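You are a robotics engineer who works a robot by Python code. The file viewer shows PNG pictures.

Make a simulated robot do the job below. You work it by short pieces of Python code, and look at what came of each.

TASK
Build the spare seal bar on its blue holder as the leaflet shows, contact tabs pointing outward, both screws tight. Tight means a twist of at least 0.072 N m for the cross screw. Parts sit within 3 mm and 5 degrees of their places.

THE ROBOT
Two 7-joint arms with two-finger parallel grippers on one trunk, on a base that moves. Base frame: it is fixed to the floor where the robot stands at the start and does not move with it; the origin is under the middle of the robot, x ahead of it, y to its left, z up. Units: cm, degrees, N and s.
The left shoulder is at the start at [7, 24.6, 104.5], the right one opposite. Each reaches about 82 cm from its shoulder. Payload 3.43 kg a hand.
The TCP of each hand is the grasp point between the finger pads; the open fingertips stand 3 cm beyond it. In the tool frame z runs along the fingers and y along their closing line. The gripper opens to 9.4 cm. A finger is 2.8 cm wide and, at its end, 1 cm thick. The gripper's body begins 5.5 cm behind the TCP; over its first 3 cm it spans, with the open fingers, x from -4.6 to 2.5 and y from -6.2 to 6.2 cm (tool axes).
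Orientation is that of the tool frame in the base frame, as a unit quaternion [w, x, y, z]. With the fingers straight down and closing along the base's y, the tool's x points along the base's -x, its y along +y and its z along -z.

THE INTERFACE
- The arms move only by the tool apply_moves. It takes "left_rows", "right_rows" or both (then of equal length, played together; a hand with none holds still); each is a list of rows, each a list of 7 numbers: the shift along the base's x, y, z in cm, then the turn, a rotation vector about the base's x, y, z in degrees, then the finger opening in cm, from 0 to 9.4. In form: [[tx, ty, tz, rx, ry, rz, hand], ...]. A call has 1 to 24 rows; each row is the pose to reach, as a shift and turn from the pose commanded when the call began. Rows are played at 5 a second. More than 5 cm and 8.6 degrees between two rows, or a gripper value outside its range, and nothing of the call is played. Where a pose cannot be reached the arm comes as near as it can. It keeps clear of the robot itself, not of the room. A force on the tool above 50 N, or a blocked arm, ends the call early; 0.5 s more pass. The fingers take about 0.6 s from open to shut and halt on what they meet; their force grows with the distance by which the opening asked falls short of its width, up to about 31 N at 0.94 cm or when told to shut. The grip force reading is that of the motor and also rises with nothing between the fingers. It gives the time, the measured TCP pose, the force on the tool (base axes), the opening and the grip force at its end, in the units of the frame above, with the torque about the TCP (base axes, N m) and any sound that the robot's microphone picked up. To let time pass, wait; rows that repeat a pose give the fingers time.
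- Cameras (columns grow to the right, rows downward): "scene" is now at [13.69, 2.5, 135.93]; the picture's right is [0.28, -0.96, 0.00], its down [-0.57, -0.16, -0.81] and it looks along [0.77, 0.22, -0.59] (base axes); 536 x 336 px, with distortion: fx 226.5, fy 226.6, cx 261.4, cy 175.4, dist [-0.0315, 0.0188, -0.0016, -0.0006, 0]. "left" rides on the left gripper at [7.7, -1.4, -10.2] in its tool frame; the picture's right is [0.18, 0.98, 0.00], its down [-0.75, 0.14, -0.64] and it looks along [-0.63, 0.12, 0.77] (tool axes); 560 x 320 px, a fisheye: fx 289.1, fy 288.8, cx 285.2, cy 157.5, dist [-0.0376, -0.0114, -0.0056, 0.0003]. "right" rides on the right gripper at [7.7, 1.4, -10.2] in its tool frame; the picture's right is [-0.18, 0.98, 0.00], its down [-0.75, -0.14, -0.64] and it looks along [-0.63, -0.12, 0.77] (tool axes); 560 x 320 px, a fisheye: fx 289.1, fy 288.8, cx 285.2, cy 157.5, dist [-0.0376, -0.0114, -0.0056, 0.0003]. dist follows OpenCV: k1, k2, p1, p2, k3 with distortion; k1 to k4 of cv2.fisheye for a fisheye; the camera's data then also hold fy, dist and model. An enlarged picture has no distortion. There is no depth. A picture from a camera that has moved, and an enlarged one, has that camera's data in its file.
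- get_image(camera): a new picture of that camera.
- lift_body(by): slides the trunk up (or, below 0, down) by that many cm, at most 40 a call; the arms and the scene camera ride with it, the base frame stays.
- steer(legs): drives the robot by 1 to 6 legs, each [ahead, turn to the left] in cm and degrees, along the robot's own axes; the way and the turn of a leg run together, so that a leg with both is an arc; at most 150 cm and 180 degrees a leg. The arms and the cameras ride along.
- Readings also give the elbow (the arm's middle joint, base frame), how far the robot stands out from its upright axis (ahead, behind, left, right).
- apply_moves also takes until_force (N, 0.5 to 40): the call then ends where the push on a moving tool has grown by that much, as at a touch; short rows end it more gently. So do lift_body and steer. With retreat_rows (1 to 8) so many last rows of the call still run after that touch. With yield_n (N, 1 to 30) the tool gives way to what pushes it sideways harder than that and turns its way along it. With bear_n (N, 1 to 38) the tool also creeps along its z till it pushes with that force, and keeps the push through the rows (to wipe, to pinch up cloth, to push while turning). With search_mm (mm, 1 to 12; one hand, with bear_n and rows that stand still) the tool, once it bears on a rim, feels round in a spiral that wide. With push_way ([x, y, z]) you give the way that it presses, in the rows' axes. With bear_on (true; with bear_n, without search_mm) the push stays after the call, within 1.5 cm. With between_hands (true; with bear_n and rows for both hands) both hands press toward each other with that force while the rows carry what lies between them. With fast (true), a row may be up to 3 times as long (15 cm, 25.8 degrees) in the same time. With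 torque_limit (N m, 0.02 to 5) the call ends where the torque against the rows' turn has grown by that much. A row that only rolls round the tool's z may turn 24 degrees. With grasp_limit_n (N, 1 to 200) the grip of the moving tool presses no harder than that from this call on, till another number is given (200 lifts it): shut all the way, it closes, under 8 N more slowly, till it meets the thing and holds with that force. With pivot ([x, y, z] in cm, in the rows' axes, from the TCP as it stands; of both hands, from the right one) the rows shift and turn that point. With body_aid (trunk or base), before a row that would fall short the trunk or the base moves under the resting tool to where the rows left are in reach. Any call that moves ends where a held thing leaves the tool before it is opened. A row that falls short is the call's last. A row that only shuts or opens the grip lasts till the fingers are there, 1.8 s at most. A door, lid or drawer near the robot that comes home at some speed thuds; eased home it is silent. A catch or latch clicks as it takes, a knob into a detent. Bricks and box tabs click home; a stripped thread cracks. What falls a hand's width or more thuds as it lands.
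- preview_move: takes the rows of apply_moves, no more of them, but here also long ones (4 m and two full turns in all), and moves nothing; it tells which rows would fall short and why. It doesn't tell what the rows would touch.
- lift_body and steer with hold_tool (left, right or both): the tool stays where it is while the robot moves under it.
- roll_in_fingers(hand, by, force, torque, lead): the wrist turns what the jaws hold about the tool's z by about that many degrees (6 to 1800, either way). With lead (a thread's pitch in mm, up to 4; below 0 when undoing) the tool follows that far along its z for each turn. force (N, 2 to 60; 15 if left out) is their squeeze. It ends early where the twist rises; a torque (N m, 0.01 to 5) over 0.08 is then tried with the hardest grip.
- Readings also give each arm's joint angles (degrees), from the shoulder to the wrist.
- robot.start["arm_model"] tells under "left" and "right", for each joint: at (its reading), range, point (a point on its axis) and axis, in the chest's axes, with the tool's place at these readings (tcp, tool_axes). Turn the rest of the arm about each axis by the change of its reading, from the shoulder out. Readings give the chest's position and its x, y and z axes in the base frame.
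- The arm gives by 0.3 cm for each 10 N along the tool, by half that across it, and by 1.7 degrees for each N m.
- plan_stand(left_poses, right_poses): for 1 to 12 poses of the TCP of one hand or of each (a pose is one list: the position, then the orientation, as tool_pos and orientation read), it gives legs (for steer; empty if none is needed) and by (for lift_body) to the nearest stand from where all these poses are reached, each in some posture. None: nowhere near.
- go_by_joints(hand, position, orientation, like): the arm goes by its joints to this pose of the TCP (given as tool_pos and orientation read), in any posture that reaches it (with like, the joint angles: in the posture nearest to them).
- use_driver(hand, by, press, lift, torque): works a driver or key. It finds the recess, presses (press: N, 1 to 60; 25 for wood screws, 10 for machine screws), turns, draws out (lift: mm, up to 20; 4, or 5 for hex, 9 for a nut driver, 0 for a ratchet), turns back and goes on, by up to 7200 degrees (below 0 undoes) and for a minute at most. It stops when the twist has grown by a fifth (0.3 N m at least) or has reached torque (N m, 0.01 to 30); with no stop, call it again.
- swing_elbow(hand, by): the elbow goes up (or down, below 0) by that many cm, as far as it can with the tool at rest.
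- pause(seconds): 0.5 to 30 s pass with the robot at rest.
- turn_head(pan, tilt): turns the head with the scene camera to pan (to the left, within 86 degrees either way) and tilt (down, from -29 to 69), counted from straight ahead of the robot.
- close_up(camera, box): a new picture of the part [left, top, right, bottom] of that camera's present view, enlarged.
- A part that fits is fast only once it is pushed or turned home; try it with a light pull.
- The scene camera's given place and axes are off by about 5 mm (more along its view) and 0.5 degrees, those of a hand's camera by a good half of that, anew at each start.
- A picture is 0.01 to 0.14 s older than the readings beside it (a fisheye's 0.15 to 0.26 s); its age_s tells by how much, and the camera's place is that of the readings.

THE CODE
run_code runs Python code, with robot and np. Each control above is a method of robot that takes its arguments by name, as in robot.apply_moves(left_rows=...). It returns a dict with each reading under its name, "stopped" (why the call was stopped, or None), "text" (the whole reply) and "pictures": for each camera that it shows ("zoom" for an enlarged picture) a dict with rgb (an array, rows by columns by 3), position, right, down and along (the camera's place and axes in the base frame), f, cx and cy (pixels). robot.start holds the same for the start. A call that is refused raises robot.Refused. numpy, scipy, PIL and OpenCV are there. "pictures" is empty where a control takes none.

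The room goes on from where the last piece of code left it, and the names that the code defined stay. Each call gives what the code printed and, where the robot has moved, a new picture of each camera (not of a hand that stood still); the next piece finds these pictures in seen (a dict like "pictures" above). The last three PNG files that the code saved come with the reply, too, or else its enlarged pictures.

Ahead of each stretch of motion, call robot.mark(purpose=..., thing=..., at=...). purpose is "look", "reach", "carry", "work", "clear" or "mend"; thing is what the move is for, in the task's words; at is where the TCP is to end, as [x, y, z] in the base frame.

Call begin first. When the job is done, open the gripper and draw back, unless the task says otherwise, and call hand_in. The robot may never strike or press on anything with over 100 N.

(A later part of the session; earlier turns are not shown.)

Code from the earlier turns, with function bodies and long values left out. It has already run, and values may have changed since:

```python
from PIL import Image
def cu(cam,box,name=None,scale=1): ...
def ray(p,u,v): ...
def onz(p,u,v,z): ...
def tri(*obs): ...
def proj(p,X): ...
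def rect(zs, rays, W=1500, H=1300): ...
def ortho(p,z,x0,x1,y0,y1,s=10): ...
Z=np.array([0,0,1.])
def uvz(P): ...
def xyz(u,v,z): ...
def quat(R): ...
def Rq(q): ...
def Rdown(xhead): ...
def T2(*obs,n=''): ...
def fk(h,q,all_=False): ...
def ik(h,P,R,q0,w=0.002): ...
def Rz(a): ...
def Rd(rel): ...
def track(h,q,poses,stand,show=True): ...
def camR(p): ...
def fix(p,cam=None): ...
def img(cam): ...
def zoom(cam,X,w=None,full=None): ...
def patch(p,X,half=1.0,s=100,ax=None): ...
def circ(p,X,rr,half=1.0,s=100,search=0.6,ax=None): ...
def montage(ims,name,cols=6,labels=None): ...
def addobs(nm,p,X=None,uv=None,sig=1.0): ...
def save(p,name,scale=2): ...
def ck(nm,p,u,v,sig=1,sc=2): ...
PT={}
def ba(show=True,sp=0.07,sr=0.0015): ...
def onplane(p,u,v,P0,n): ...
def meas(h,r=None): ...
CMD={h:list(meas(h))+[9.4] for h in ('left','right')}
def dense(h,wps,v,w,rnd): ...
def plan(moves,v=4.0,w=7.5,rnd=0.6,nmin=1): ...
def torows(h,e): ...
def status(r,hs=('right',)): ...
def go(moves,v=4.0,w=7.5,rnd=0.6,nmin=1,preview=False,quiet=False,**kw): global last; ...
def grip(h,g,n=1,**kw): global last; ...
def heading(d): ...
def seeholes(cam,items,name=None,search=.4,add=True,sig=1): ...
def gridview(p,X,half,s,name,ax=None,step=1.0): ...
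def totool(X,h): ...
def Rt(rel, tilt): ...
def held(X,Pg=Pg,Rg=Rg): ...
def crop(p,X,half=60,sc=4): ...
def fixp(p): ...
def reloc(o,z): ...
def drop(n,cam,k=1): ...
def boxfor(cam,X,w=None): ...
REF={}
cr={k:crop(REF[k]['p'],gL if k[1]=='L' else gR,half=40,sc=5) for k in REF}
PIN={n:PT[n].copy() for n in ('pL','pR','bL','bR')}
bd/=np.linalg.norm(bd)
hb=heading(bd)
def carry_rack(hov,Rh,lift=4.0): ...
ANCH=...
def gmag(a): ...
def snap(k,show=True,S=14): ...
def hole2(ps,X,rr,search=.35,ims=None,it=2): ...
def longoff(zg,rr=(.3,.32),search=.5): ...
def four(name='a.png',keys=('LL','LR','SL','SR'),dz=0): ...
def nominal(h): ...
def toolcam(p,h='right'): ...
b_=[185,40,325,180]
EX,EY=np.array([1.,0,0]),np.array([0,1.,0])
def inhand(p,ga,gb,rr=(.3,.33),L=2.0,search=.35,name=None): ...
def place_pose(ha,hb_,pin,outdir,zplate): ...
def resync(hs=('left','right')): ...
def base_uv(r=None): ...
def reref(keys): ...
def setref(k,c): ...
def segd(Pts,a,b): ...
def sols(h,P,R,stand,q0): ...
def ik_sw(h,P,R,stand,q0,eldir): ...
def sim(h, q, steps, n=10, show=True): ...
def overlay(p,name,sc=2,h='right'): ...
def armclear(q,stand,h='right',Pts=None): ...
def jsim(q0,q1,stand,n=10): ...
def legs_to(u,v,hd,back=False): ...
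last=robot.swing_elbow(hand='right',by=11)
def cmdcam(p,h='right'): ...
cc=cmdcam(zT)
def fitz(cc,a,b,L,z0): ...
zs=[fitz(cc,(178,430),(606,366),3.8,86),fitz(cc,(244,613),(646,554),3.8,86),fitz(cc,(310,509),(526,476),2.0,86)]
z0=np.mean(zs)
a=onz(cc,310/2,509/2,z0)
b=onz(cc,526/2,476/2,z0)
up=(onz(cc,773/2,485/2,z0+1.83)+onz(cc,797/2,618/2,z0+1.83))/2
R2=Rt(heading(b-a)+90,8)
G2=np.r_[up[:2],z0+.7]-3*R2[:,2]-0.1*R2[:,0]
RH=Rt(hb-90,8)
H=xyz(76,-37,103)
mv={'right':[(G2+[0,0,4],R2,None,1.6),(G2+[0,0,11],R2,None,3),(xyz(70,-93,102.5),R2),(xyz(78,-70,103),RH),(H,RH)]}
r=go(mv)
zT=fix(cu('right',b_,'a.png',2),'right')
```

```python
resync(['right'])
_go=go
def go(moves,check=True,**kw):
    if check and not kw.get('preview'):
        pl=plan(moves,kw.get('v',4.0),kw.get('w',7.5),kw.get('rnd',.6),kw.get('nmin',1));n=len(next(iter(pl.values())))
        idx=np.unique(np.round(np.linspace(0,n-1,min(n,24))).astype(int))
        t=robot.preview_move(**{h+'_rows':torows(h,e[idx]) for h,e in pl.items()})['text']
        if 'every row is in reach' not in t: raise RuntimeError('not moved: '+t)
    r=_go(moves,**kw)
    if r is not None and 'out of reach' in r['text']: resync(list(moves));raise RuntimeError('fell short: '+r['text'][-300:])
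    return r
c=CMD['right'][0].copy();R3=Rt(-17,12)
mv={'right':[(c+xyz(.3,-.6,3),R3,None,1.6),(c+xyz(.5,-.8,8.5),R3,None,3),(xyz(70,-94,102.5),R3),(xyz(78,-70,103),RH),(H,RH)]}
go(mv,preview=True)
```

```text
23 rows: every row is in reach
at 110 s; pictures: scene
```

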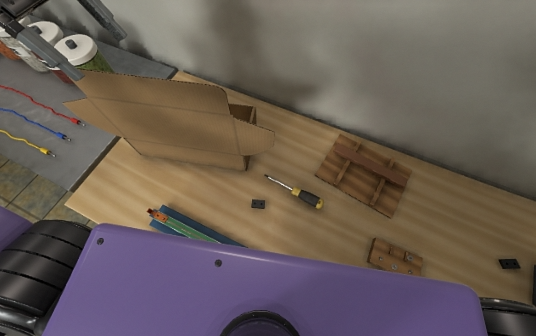

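```python
r=go(mv)
zT=fix(cu('right',b_,'a.png',2),'right')
sB=(*base_uv()[0],last['chest position'][2],base_uv()[1]);sD=(22.5,-28,125.4,26)
print(legs_to(22.5,-28,26,True))
q=sim('right',last['right_joint angles'],[(H,RH,sB),(H,RH,(sB[0],sB[1],sB[2],-8.3)),(H,RH,(22.5,-28,125.4,-8.3)),(H,RH,sD),(xyz(60,-28,100),RH,sD),(xyz(51.2,-26.2,95.5),RH,sD),(xyz(51.2,-26.2,94),RH,sD)],n=6)
```

```text
t114.9 right uvz [ 75.871 -36.976 103.   ] err [-0.129  0.024  0.   ] rot [-0.181  0.608 -0.008] F [ 0.8  0.3 -0.3] gap 0.1 gf 7.4 q [151.  16.  22. 132. 136.  43.  49.] elb [ 70. -55. 149.] chz 125.35
right joints allow a turn about the tool's z of: [140.0, -230.0]
[[0, -23.326722464108208], [-16.772596698186003, 0], [0, 34.22672246410821]]
[ 76. -37. 103.] [137.  -1.  41. 110. 135.  55.  37.] err 0.00 clear [ 7.9  8.9 20.4 17.9] elbow [ 64. -56. 145.]
[ 76. -37. 103.] [118.  -7.  35.  67. 131.  78.  10.] err 0.00 clear [14.9 15.8 16.3 17.9] elbow [ 53. -52. 137.]
[ 76. -37. 103.] [147.  30.   3. 111. 131.  56.  26.] err 0.00 clear [15.9 16.3 17.2 17.9] elbow [ 60. -53. 145.]
[ 60. -28. 100.] [147.  13.  18. 133. 137.  34.  60.] err 0.00 clear [15.9 16.4 17.2 14.8] elbow [ 58. -44. 148.]
[ 51. -26.  96.] [143.  -5.  27. 139. 145.  13.  80.] err 0.00 clear [15.9 16.8 17.9 16.1] elbow [ 56. -35. 147.]
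[ 51. -26.  94.] [140.  -7.  25. 138. 145.  10.  81.] err 0.00 clear [15.9 16.9 19.  17.6] elbow [ 56. -34. 145.]
at 115 s; pictures: scene, right, a.png
```

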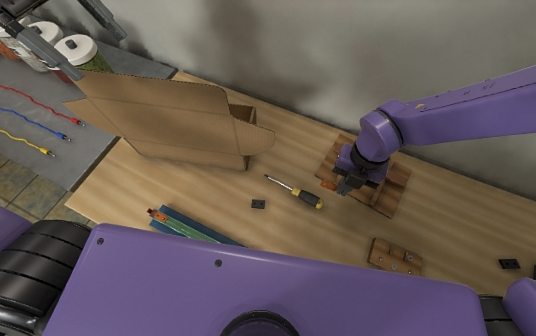

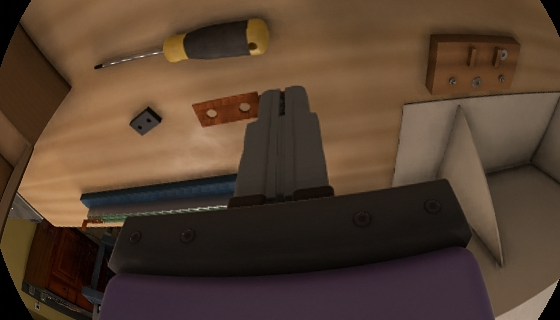

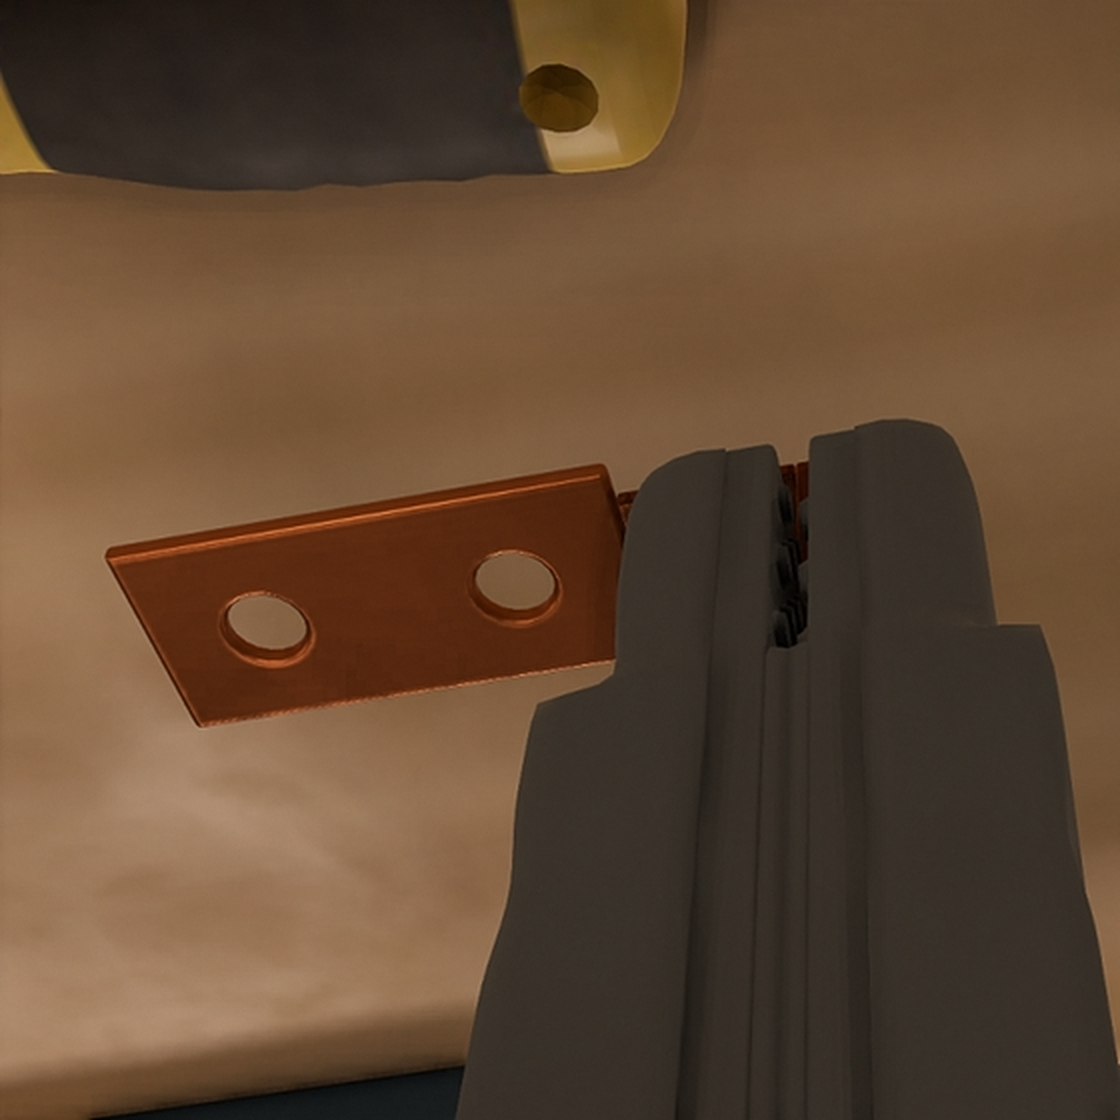

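```python
L=legs_to(22.5,-28,25,True)
last=robot.steer(legs=L,hold_tool='right');status(last,['right']);resync();print(base_uv(),uvz(CMD['left'][0]))
sD=(*base_uv()[0],last['chest position'][2],base_uv()[1])
for sw in (-45,-60,-70):
    q,e,e2=ik_sw('right',CMD['right'][0],RH,sD,np.array(last['right_joint angles']),sw);print(sw,q.round(),armclear(q,sD))
    q=sim('right',q,[(H,RH,sD),(xyz(51.2,-26.2,94),RH,sD),(xyz(72,-40,103),Rd(40),sD),(xyz(80.5,-87.7,100),Rd(110),sD),(xyz(80.5,-87.7,89.2),Rd(110),sD)],n=6)
```

```text
t127.5 right uvz [ 75.961 -36.856 102.87 ] err [-0.039  0.144 -0.13 ] rot [ 0.354  0.405 -0.045] F [-0.5  0.8 -0.7] gap 0.1 gf 8.1 q [146.  31.   6. 110. 128.  58.  28.] elb [ 61. -54. 144.] chz 125.34
(array([ 23. , -28.4]), 25.5) [ 44.085  19.151 129.56 ]
-45 [143.  45.  16. 111. 108.  67.  36.] (array([15.566, 15.058, 18.861, 17.949]), array([ 61.894, -59.031, 140.629]))
[ 51. -26.  94.] [126.  16.  34. 138.  87.  36. 114.] err 0.00 clear [15.6 14.6 13.8 13.5] elbow [ 65. -43. 140.]
[ 72. -40. 103.] [159.  46.   3. 128.  99.  57.   8.] err 0.00 clear [15.6 14.9 12.4 10.3] elbow [ 58. -62. 143.]
[ 80. -88. 100.] [ 166.   67.  -47.   58.  131.   70. -161.] err 0.00 clear [15.6 13.9 13.7 10.3] elbow [ 56. -71. 134.]
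[ 80. -88.  89.] [ 161.   91.  -20.   47.   99.   72. -155.] err 0.00 clear [15.6  5.1  3.3 17.8] elbow [ 54. -73. 123.]
-60 [135.  57.  29. 111.  91.  80.  38.] (array([15.566, 13.296, 17.449, 17.949]), array([ 62.474, -62.803, 135.71 ]))
[ 51. -26.  94.] [111.  32.  45. 138.  70.  58. 108.] err 0.00 clear [15.6 11.  11.3 13.5] elbow [ 68. -49. 133.]
[ 72. -40. 103.] [155.  63.  11. 128.  81.  74.   8.] err 0.00 clear [15.6 12.  10.5 10.3] elbow [ 58. -67. 137.]
[ 80. -88. 100.] [ 166.   67.  -47.   58.  131.   70. -161.] err 0.00 clear [15.6 13.9 13.7 10.3] elbow [ 56. -71. 134.]
[ 80. -88.  89.] [ 161.   91.  -20.   47.   99.   72. -155.] err 0.00 clear [15.6  5.1  3.3 17.8] elbow [ 54. -73. 123.]
-70 [125.  64.  43. 111.  80.  89.  38.] (array([15.566, 11.401, 15.004, 17.949]), array([ 62.612, -64.588, 131.958]))
[ 51. -26.  94.] [101.  39.  53. 138.  62.  70. 103.] err 0.00 clear [15.6  8.6  9.2 13.5] elbow [ 68. -52. 128.]
[ 72. -40. 103.] [139.  77.  32. 128.  65.  91.   4.] err 0.00 clear [15.6  9.7  8.8 10.3] elbow [ 58. -70. 130.]
[ 80. -88. 100.] [ 114.  103.   63.   58.   56.  101. -159.] err 0.00 clear [15.6  5.3  2.8 10.3] elbow [ 50. -75. 123.]
[ 80. -88.  89.] [ 110.   89.   27.   47.  103.   71. -155.] err 0.00 clear [15.6  5.4  2.7 17.8] elbow [ 55. -73. 123.]
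at 127 s; pictures: scene, left
```

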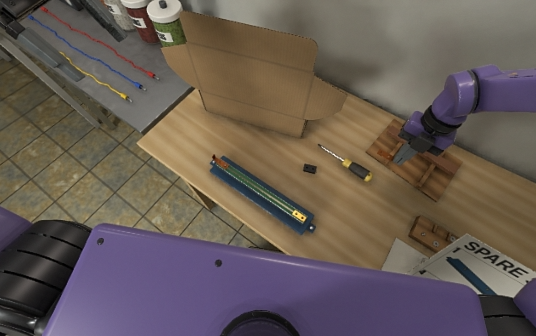

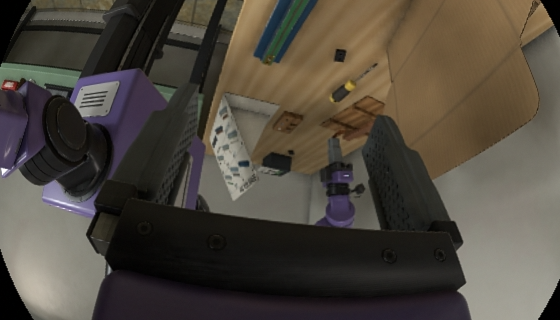

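```python
last=robot.swing_elbow(hand='right',by=-4);status(last)
reref(['SL','SR'])
zT=fix(cu('right',b_),'right')
def planehole(p,g,n,rr,search):
    # hole on a plane with normal n (tool axes)
    tc=toolcam(p);a1=EY-n*(EY@n);a1/=np.linalg.norm(a1);a2=np.cross(n,a1)
    return circ(tc,g,rr,half=rr[1]+search+.15,search=search,ax=(a1,a2))
tc=toolcam(zT);n_=Rt(0,8).T@(-Z);print(n_)
def scaleplane(tc,a,b,L,n):
    A=onplane(tc,a[0]/2,a[1]/2,[0,0,3.6],n);B=onplane(tc,b[0]/2,b[1]/2,[0,0,3.6],n);o=tc['position'];return o+(A-o)*L/np.linalg.norm(A-B)
P0=scaleplane(tc,(107,558),(607,477),3.8,n_);P1=scaleplane(tc,(267,629),(515,588),2.0,n_);print(P0@n_,P1@n_)
d0=(P0@n_*2+P1@n_)/3
ha=onplane(tc,267/2,629/2,n_*d0,n_);hb_=onplane(tc,515/2,588/2,n_*d0,n_);print(ha,hb_)
print('width',np.linalg.norm(onplane(tc,107/2,558/2,n_*d0,n_)-onplane(tc,201/2,726/2,n_*d0,n_)))
```

```text
t128.7 right uvz [ 75.925 -36.852 102.87 ] err [-0.036  0.004  0.   ] rot [-0.115  0.044 -0.1  ] F [0.6 0.3 0.5] gap 0.1 gf 7.4 q [142.  45.  17. 110. 108.  68.  35.] elb [ 62. -59. 140.] chz 125.61
[0.139 0.    0.99 ]
3.532482151108533 3.7549081397591246
[ 0.229 -4.338  3.61 ] [ 0.232 -2.362  3.61 ]
width 1.7051845349378347
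at 129 s; pictures: scene, b.png
```

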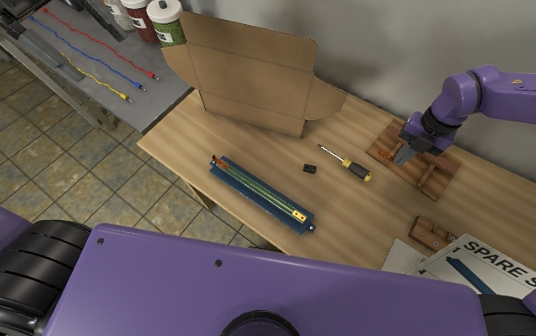

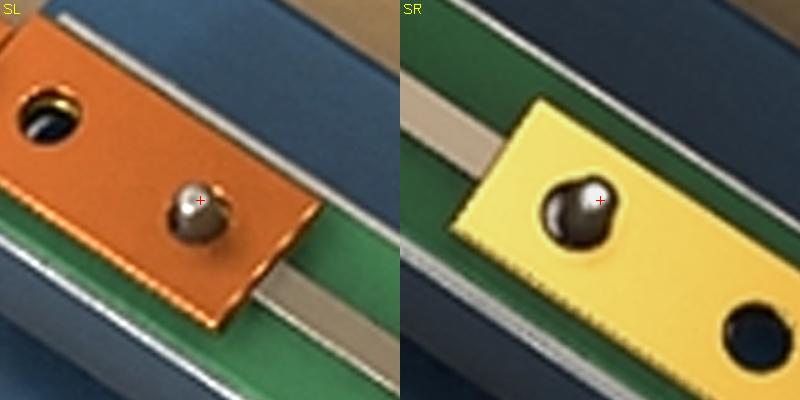

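```python
setref('SL',(193,196));setref('SR',(194,195))
Rh=Rt(hb-90,8);hov=np.r_[PIN['pR'][:2],91.75]-Rh@ha;print(uvz(hov),heading(Rh@(hb_-ha)))
robot.mark(purpose='carry',thing='second contact tab to the right pin',at=list(hov))
r=go({'right':[(hov+xyz(4,-1,3),Rh),(hov,Rh,None,1.8)]})
zT=fix(cu('right',b_,'a.png',2),'right')
N={'SR':snap('SR')};cS,fS=crop(N['SR'],PIN['pR']-bd,50,6);Image.fromarray(cS).save('b.png')
```

```text
SL [-1.3 -0.7] [(191, 213), (190, 176), (216, 144)]
SR [-1.1 -0.9] [(339, 245), (280, 286), (353, 168), (365, 236)]
[ 51.054 -26.247  95.357] -90.87856283052608
t131.4 right uvz [ 51.069 -26.268  95.49 ] err [ 0.015 -0.021  0.133] rot [-0.025  0.051 -0.058] F [-0.1 -1.  -0.8] gap 0.1 gf 7.2 q [128.  17.  35. 138.  92.  38. 109.] elb [ 64. -44. 141.] chz 125.48
right joints allow a turn about the tool's z of: [60.0, -280.0]
SR flow [-5.51 -5.45] 2
at 131 s; pictures: scene, right, a.png, b.png
```

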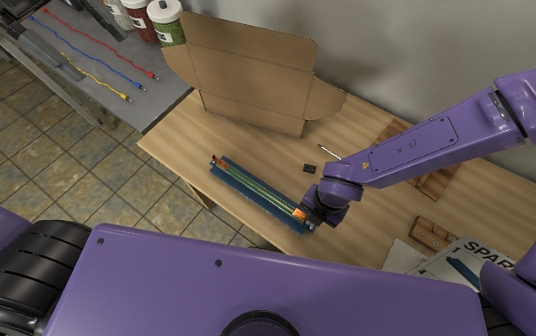

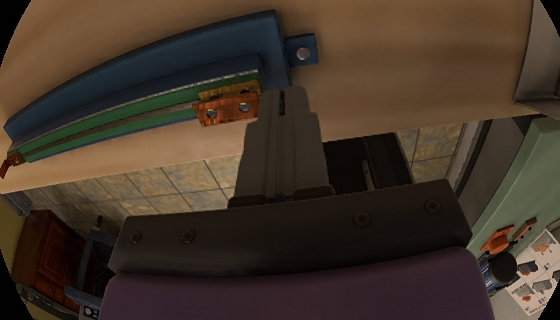

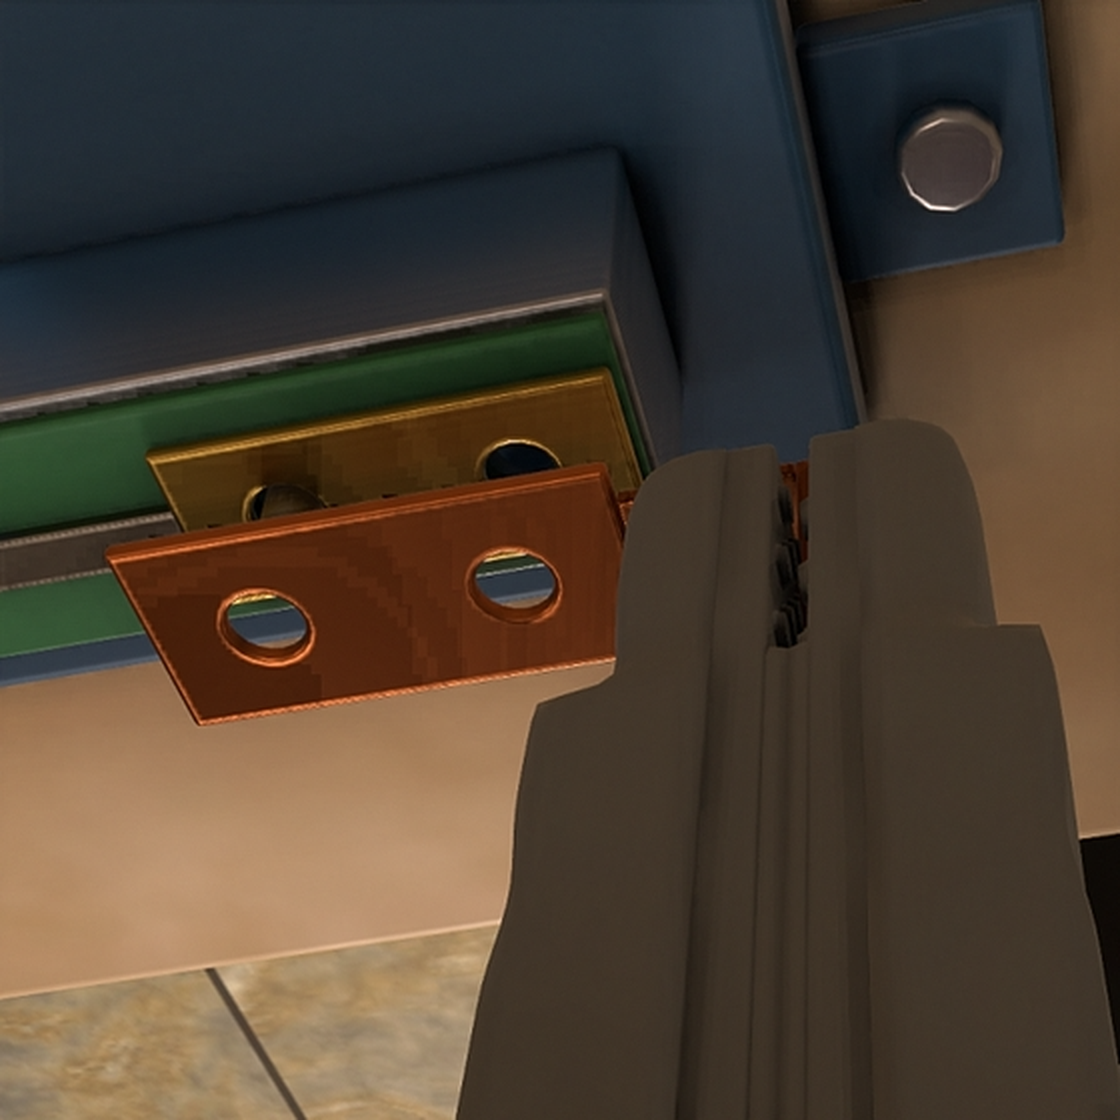

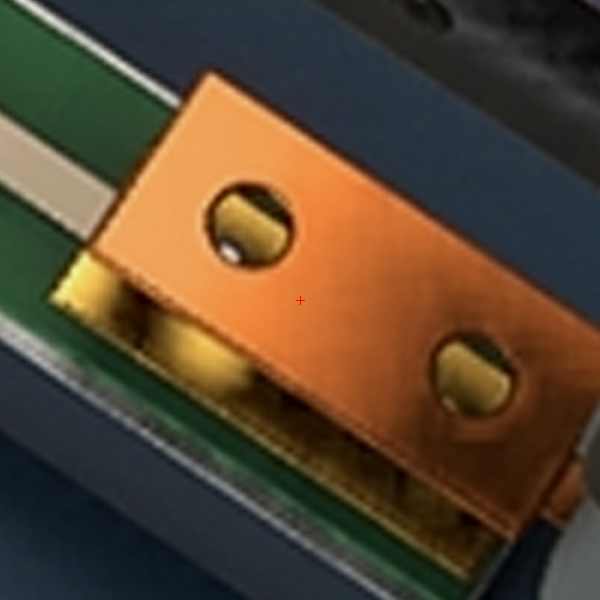

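```python
def shifted(p,X,uv): d=np.array(uv)-proj(p,X);return dict(p,cx=p['cx']+d[0],cy=p['cy']+d[1])
def regcam(cc,pts):
    # move the camera so that known points fall on their pixels (turn kept)
    A=np.zeros((3,3));b=np.zeros(3)
    for X,uv in pts:
        d=ray(cc,*uv)[1];M=np.eye(3)-np.outer(d,d);A+=M;b+=M@X
    o=np.linalg.solve(A,b);print('cam shift',uvz(o-cc['position']));return dict(cc,position=o)
zr=90.41;pr=REF['SR']['p'];fr=cr['SR'][1]
rn=onz(pr,*fr(52,228),zr);rf=onz(pr,*fr(140,97),zr);rh1=onz(pr,*fr(177,214),zr);rh2=onz(pr,*fr(357,336),zr);print(uvz(rn),uvz(rf),uvz(rh1),uvz(rh2),'pin',uvz(PIN['pR']),uvz(PIN['bR']))
print('corner px',np.array(fS(50,298))-proj(N['SR'],rn))
ps=shifted(N['SR'],rn,fS(50,298))
dr=(rh2-rh1)/np.linalg.norm(rh2-rh1);rf2=rf-3.79*bd
cc=regcam(cmdcam(zT),[(rf,(149/2,460/2)),(rf2,(612/2,377/2))])
a,e=tri((cc,267/2,627/2),(ps,*fS(249,225)));b,e2=tri((cc,515/2,586/2),(ps,*fS(474,374)));k,e3=tri((cc,107/2,558/2),(ps,*fS(211,69)))
print(uvz(a),e,uvz(b),e2,uvz(k),e3);print('off a',uvz(PIN['pR']-a),'off b',uvz(PIN['bR']-b),'corner',uvz(rf-k))
```

```text
[ 50.036 -20.954  90.41 ] [ 51.589 -20.981  90.41 ] [ 50.818 -21.853  90.41 ] [ 50.775 -23.837  90.41 ] pin [ 50.85  -21.905  91.122] [ 50.804 -23.887  90.099]
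corner px [5.148 5.424]
cam shift [-0.029  0.012  0.092]
[ 50.94  -21.966  91.981] [0.002, 0.002] [ 50.917 -23.948  91.999] [0.026, 0.026] [ 51.822 -21.092  92.016] [0.001, 0.001]
off a [-0.09   0.061 -0.859] off b [-0.114  0.061 -1.899] corner [-0.233  0.111 -1.606]
at 131 s; pictures: none, as the robot has not moved
```

```python
c=CMD['right'][0]+xyz(-.10,.06,0)
robot.mark(purpose='carry',thing='second contact tab onto the right pin',at=list(c-[0,0,1.42]))
r=go({'right':[(c-[0,0,.3],None,None,0.2),(c-[0,0,1.42],None,None,0.2)]},until_force=3.5)
zT=fix(cu('right',[185,70,285,170],'a.png',2),'right')
ANCH['SR']=[(280,286),(240,262)]
def plain(k): return dict(REF[k]['p'],rgb=cu(REF[k]['cam'],REF[k]['box'])['rgb'])
cS,fS=crop(plain('SR'),PIN['pR']-bd,50,6);Image.fromarray(cS).save('b.png')
```

```text
t133.7 right uvz [ 50.912 -26.252  93.99 ] err [-0.042 -0.065  0.053] rot [-0.122  0.096  0.096] F [-0.5  0.5  0.4] gap 0.1 gf 7.2 q [126.  14.  34. 137.  90.  35. 113.] elb [ 64. -42. 141.] chz 125.43
right joints allow a turn about the tool's z of: [60.0, -280.0]
at 134 s; pictures: scene, right, a.png, b.png
```

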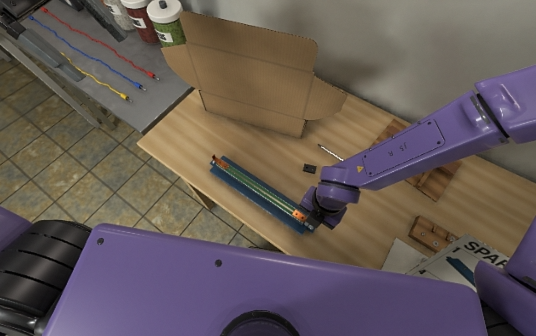

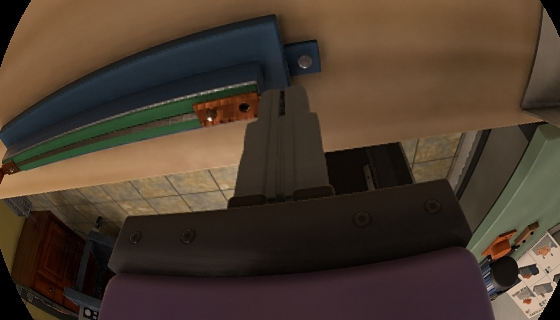

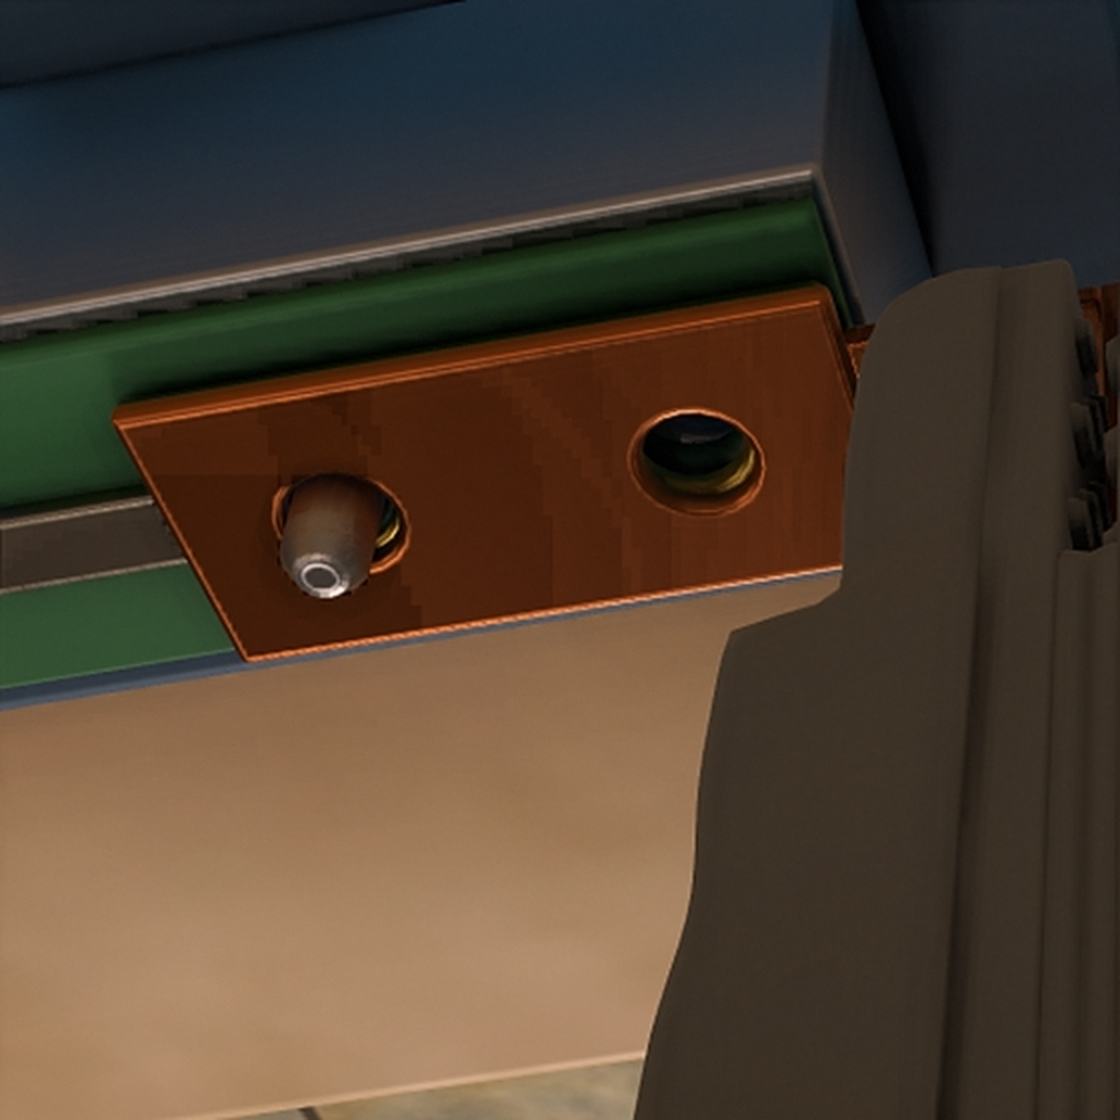

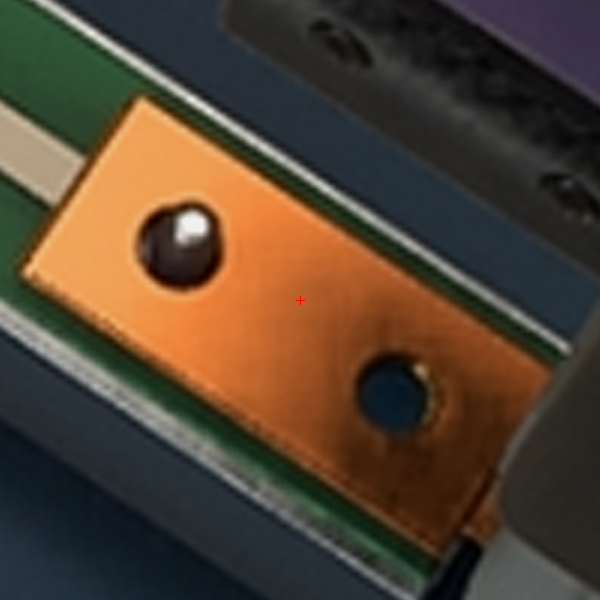

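```python
c=CMD['right'][0].copy()
robot.mark(purpose='clear',thing='second contact tab',at=list(c))
r=grip('right',0.9)
K2=(PT['k2a']+PT['k2b'])/2;hk=heading(PT['k2b']-PT['k2a']);Rk=Rd(hk);print(uvz(K2),hk)
pre=np.r_[K2[:2],96.0]
wps=[(c+[0,0,2.5]+xyz(.3,0,0),None,0.9,1.5),(c+xyz(3,0,6),None,1.5,3),(xyz(70,-38,102),Rd(-20),2.5),(xyz(78,-62,101),Rd(-45),3.5),(pre+[0,0,2]+xyz(-.5,3,0),Rk,3.8),(pre,Rk,3.8,2.5)]
def stand(): return (*base_uv()[0],last['chest position'][2],base_uv()[1])
def simw(wps,h='right',n=5,q=None):
    s=stand();st=[(CMD[h][0],CMD[h][1],s)]
    for w in wps: st.append((w[0],w[1] if w[1] is not None else st[-1][1],s))
    return sim(h,last[h+'_joint angles'] if q is None else q,st,n=n)
q=simw(wps+[(np.r_[K2[:2],89.1],Rk)])
```

```text
t134.3 right uvz [ 50.939 -26.236  93.98 ] err [-0.015 -0.049  0.043] rot [-0.025  0.051 -0.058] F [-0.8  0.4 -0.4] gap 1.0 gf 0.1 q [126.  14.  34. 137.  90.  35. 113.] elb [ 64. -42. 140.] chz 125.42
right joints allow a turn about the tool's z of: [60.0, -280.0]
[ 80.487 -87.672  86.711] -63.30632906197061
[ 51. -26.  96.] [131.  18.  36. 139.  94.  38. 108.] err 0.00 clear [15.6 15.  16.6 17.6] elbow [ 64. -44. 142.]
[ 54. -26. 100.] [135.  25.  36. 138. 101.  46.  94.] err 0.00 clear [15.6 15.3 17.1 17.6] elbow [ 63. -49. 143.]
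[ 70. -38. 102.] [155.  43.   6. 130.  99.  53.  76.] err 0.00 clear [15.6 15.6 13.4 10.8] elbow [ 59. -60. 144.]
[ 78. -62. 101.] [170.  46. -36. 109. 122.  48.  45.] err 0.00 clear [15.6 16.3 12.7  9.6] elbow [ 54. -65. 144.]
[ 80. -85.  98.] [167.  65. -49.  68. 131.  63.  20.] err 0.00 clear [15.6 14.5 13.8 15.3] elbow [ 55. -70. 135.]
[ 80. -88.  96.] [162.  73. -41.  56. 127.  67.  15.] err 0.00 clear [15.6 12.1 11.3 17.3] elbow [ 56. -71. 131.]
[ 80. -88.  89.] [161.  92. -19.  47.  97.  73.  19.] err 0.00 clear [15.6  4.9  3.  17.7] elbow [ 54. -73. 123.]
at 134 s; pictures: scene, right
```

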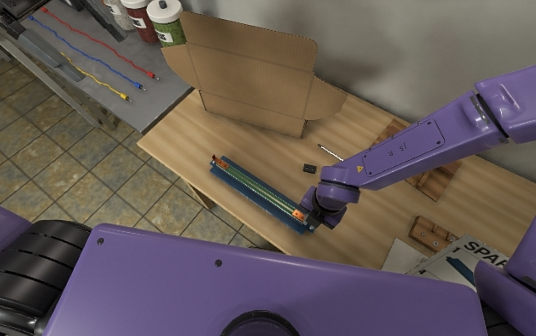

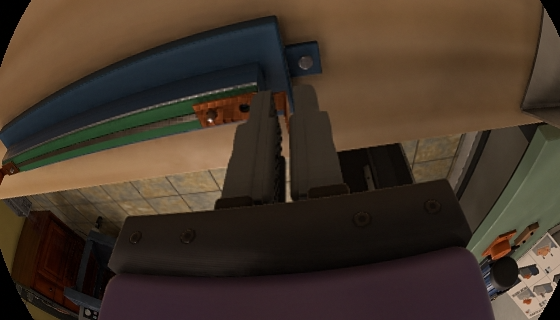

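```python
robot.mark(purpose='reach',thing='black clamp block by the label printer',at=list(pre))
r=go({'right':wps})
zT=zoom('right',K2,w=100);gridview(cmdcam(zT),K2,3.5,140,'a.png',ax=(Rk[:,1],-Rk[:,0]),step=.5)
q=simw([(np.r_[K2[:2],92.5],Rk),(np.r_[K2[:2],89.1],Rk)])
cS,fS=crop(plain('SR'),PIN['pR']-1.5*bd,60,6);Image.fromarray(cS).save('b.png')
zL2=fix(cu('left',[205,110,345,250],'c.png',1.5),'left')
```

```text
t140.3 right uvz [ 80.52  -87.624  96.02 ] err [0.033 0.048 0.02 ] rot [0.    0.    0.109] F [ 0.9 -0.5 -0.1] gap 3.81 gf 0.1 q [156.  72. -38.  55. 131.  67.  14.] elb [ 56. -71. 131.] chz 125.48
right joints allow a turn about the tool's z of: [170.0, -190.0]
[ 80. -88.  92.] [150.  78. -30.  52. 127.  65.  15.] err 0.00 clear [15.7  9.8  8.8 17.7] elbow [ 56. -71. 128.]
[ 80. -88.  89.] [125.  82.  -2.  47. 122.  65.  16.] err 0.00 clear [15.7  6.7  5.9 17.8] elbow [ 56. -72. 125.]
at 140 s; pictures: scene, right, a.png, b.png, c.png
```

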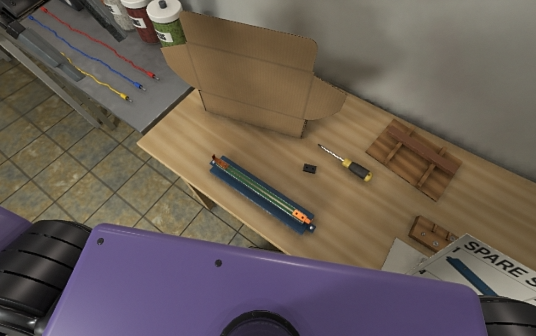

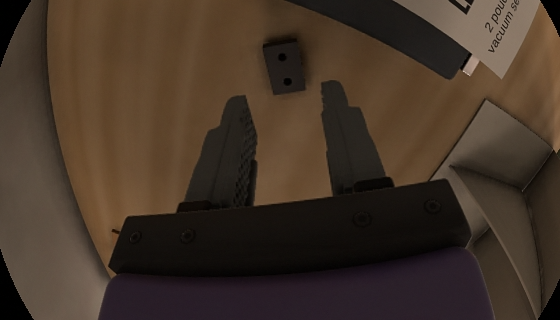

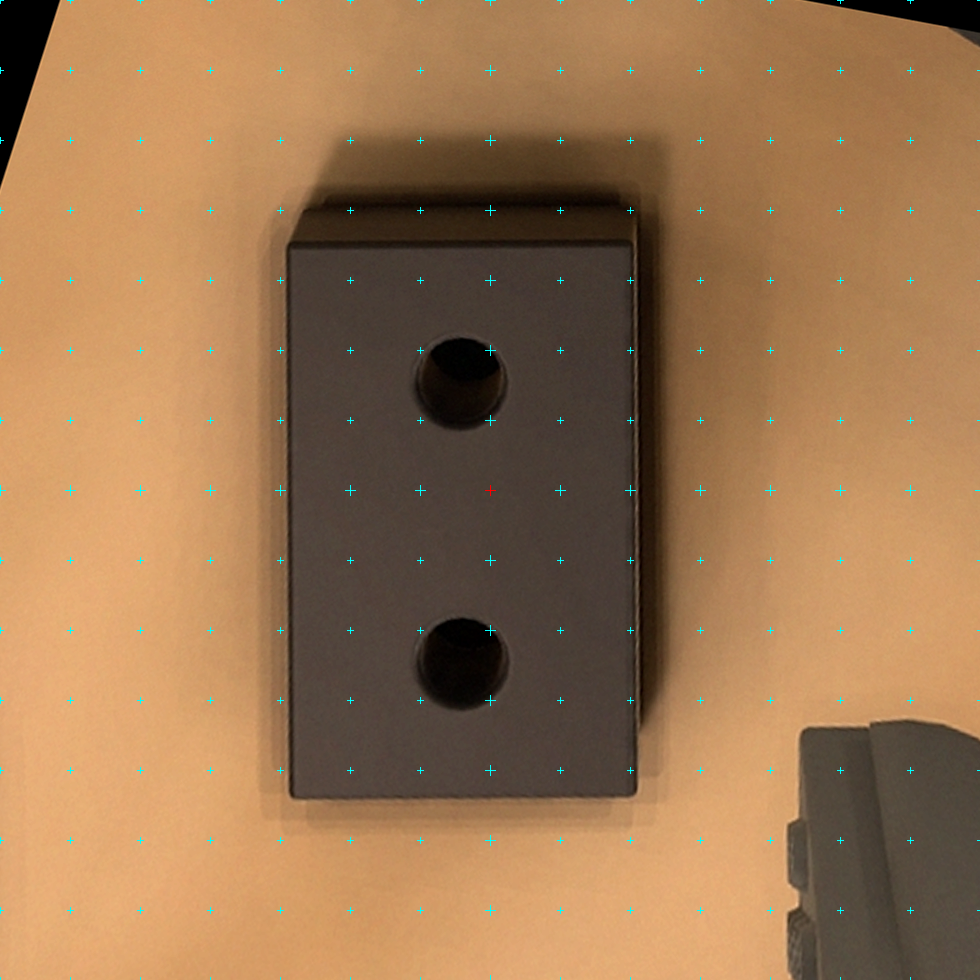

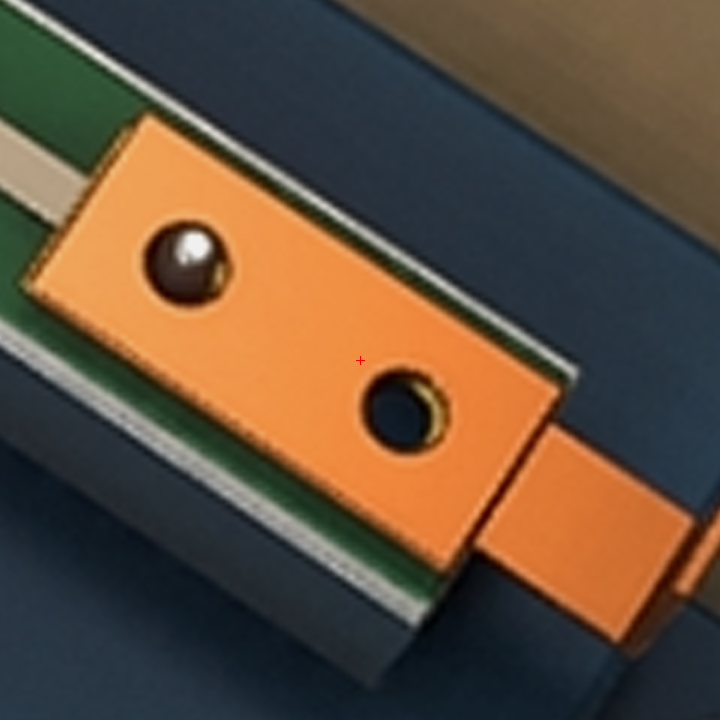

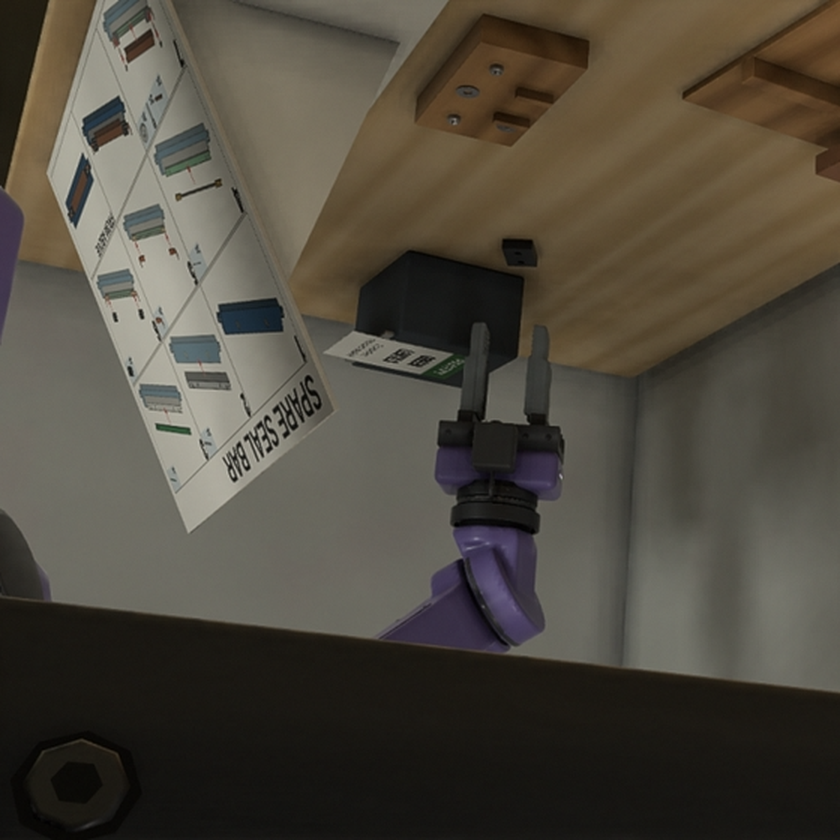

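```python
Rk=Rd(hk+0.4);G=np.r_[K2[:2],89.15]+Rk@np.array([-.24,-.2,0])
robot.mark(purpose='reach',thing='black clamp block by the label printer',at=list(G))
r=go({'right':[(G+[0,0,2],Rk,3.4,1.8),(G,Rk,3.2,.9)]})
print(armclear(np.array(last['right_joint angles']),stand()))
r=grip('right',0,grasp_limit_n=20)
bk=[225,55,345,175]
zT=fix(cu('right',bk),'right');gridview(toolcam(zT),[0,0,2.4],3,150,'a.png',ax=(EY,-EX),step=.5)
```

```text
t141.9 right uvz [ 80.514 -87.355  89.27 ] err [-0.042  0.012  0.12 ] rot [0.18  0.142 0.159] F [-0.5 -0.1  0.8] gap 3.31 gf 0.0 q [124.  81.  -2.  47. 123.  65.  15.] elb [ 57. -72. 125.] chz 125.34
right joints allow a turn about the tool's z of: [170.0, -190.0]
(array([15.592,  6.756,  6.239, 18.75 ]), array([ 56.894, -71.259, 125.289]))
t142.7 right uvz [ 80.508 -87.377  89.24 ] err [-0.048 -0.01   0.09 ] rot [0.18  0.142 0.159] F [-0.4 -0.8 -0.5] gap 2.46 gf 18.7 q [123.  81.  -1.  47. 123.  65.  15.] elb [ 57. -72. 125.] chz 125.34
right joints allow a turn about the tool's z of: [170.0, -190.0]
at 143 s; pictures: scene, right, a.png
```

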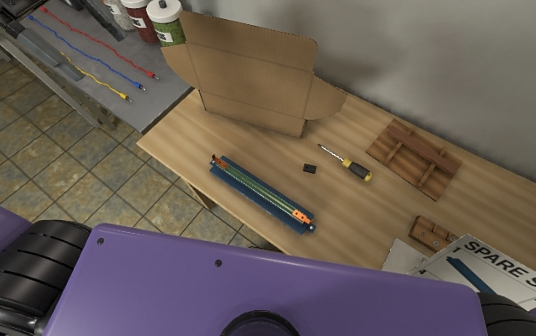

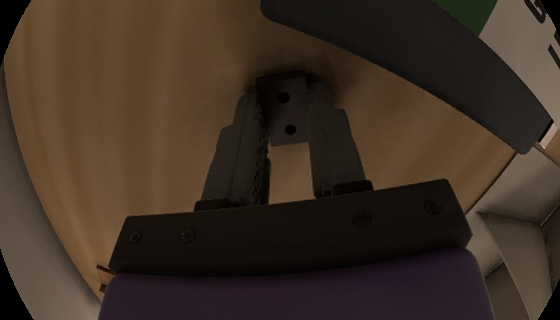

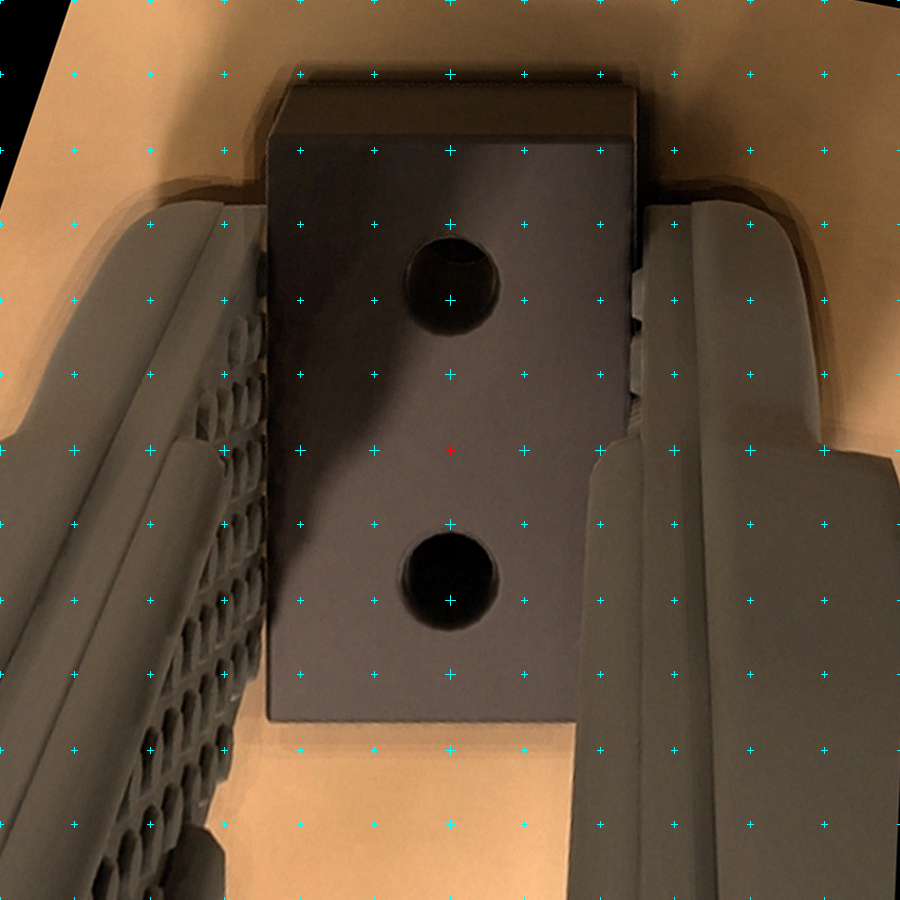

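```python
ka=np.array([1.04,0,2.5]);kb=np.array([-.945,0,2.5])
ps=plain('SR');cS,fS=crop(ps,PIN['pR']-1.5*bd,60,6);ps=shifted(ps,PIN['pR'],fS(195,244))
zt2=90.54
TR={k:onz(ps,*fS(*c),zt2) for k,c in dict(ni=(24,288),fi=(148,113),no=(447,570),fo=(563,388),a=(187,263),b=(405,411)).items()}
for k,v in TR.items(): print(k,uvz(v))
dR=(TR['no']+TR['fo']-TR['ni']-TR['fi']);dR/=np.linalg.norm(dR);nR=np.cross(Z,dR);print(heading(dR))
TR['un']=TR['a']+4.34*dR-.585*nR+1.83*Z;TR['uf']=TR['a']+4.34*dR+.585*nR+1.83*Z
Rh=Rd(hb);hov=np.r_[PIN['pR'][:2],92.4]-Rh@ka
c=CMD['right'][0].copy()
wps=[(c+[0,0,5],None,None,2),(xyz(79,-76,100),Rd(-40)),(xyz(76,-55,102),Rd(0)),(xyz(68,-35,101),Rd(45)),(hov+xyz(3,-1,2.5),Rh),(hov,Rh,None,1.8)]
q=simw(wps)
robot.mark(purpose='carry',thing='black clamp block to the right pin',at=list(hov))
r=go({'right':wps})
zT=fix(cu('right',bk,'a.png',2),'right')
cS,fS=crop(plain('SR'),PIN['pR']-1.5*bd,60,6);Image.fromarray(cS).save('b.png')
```

```text
ni [ 49.966 -20.973  90.54 ]
fi [ 51.721 -21.044  90.54 ]
no [ 49.926 -24.813  90.54 ]
fo [ 51.668 -24.839  90.54 ]
a [ 50.86 -21.92  90.54]
b [ 50.815 -23.919  90.54 ]
-90.69540232740286
[ 81. -87.  94.] [150.  72. -36.  55. 135.  64.  13.] err 0.00 clear [15.6  8.1  7.3 17.8] elbow [ 57. -71. 130.]
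[ 79. -76. 100.] [168.  51. -49.  89. 137.  52.   9.] err 0.00 clear [15.6 13.2 12.8 16.1] elbow [ 55. -67. 141.]
[ 76. -55. 102.] [166.  36. -28. 119. 128.  43.   9.] err 0.00 clear [15.6 16.4 15.7 12.9] elbow [ 55. -61. 147.]
[ 68. -35. 101.] [153.  23.   6. 132. 122.  35.  11.] err 0.00 clear [15.6 16.5 12.4  9.1] elbow [ 58. -51. 148.]
[ 54. -24.  97.] [143.  -1.  33. 137. 114.  25.  16.] err 0.00 clear [15.6 16.5 14.8 12.3] elbow [ 56. -37. 147.]
[ 51. -23.  95.] [142. -12.  35. 136. 114.  16.  29.] err 0.00 clear [15.6 16.6 21.5 20.2] elbow [ 54. -32. 146.]
t150.0 right uvz [ 50.869 -22.922  95.11 ] err [0.035 0.023 0.21 ] rot [-0.01  -0.256 -0.068] F [-1.2  0.4  0.6] gap 2.46 gf 18.6 q [141. -11.  35. 135. 111.  18.  29.] elb [ 54. -33. 146.] chz 125.38
right joints allow a turn about the tool's z of: [30.0, -200.0]
at 150 s; pictures: scene, right, a.png, b.png
```

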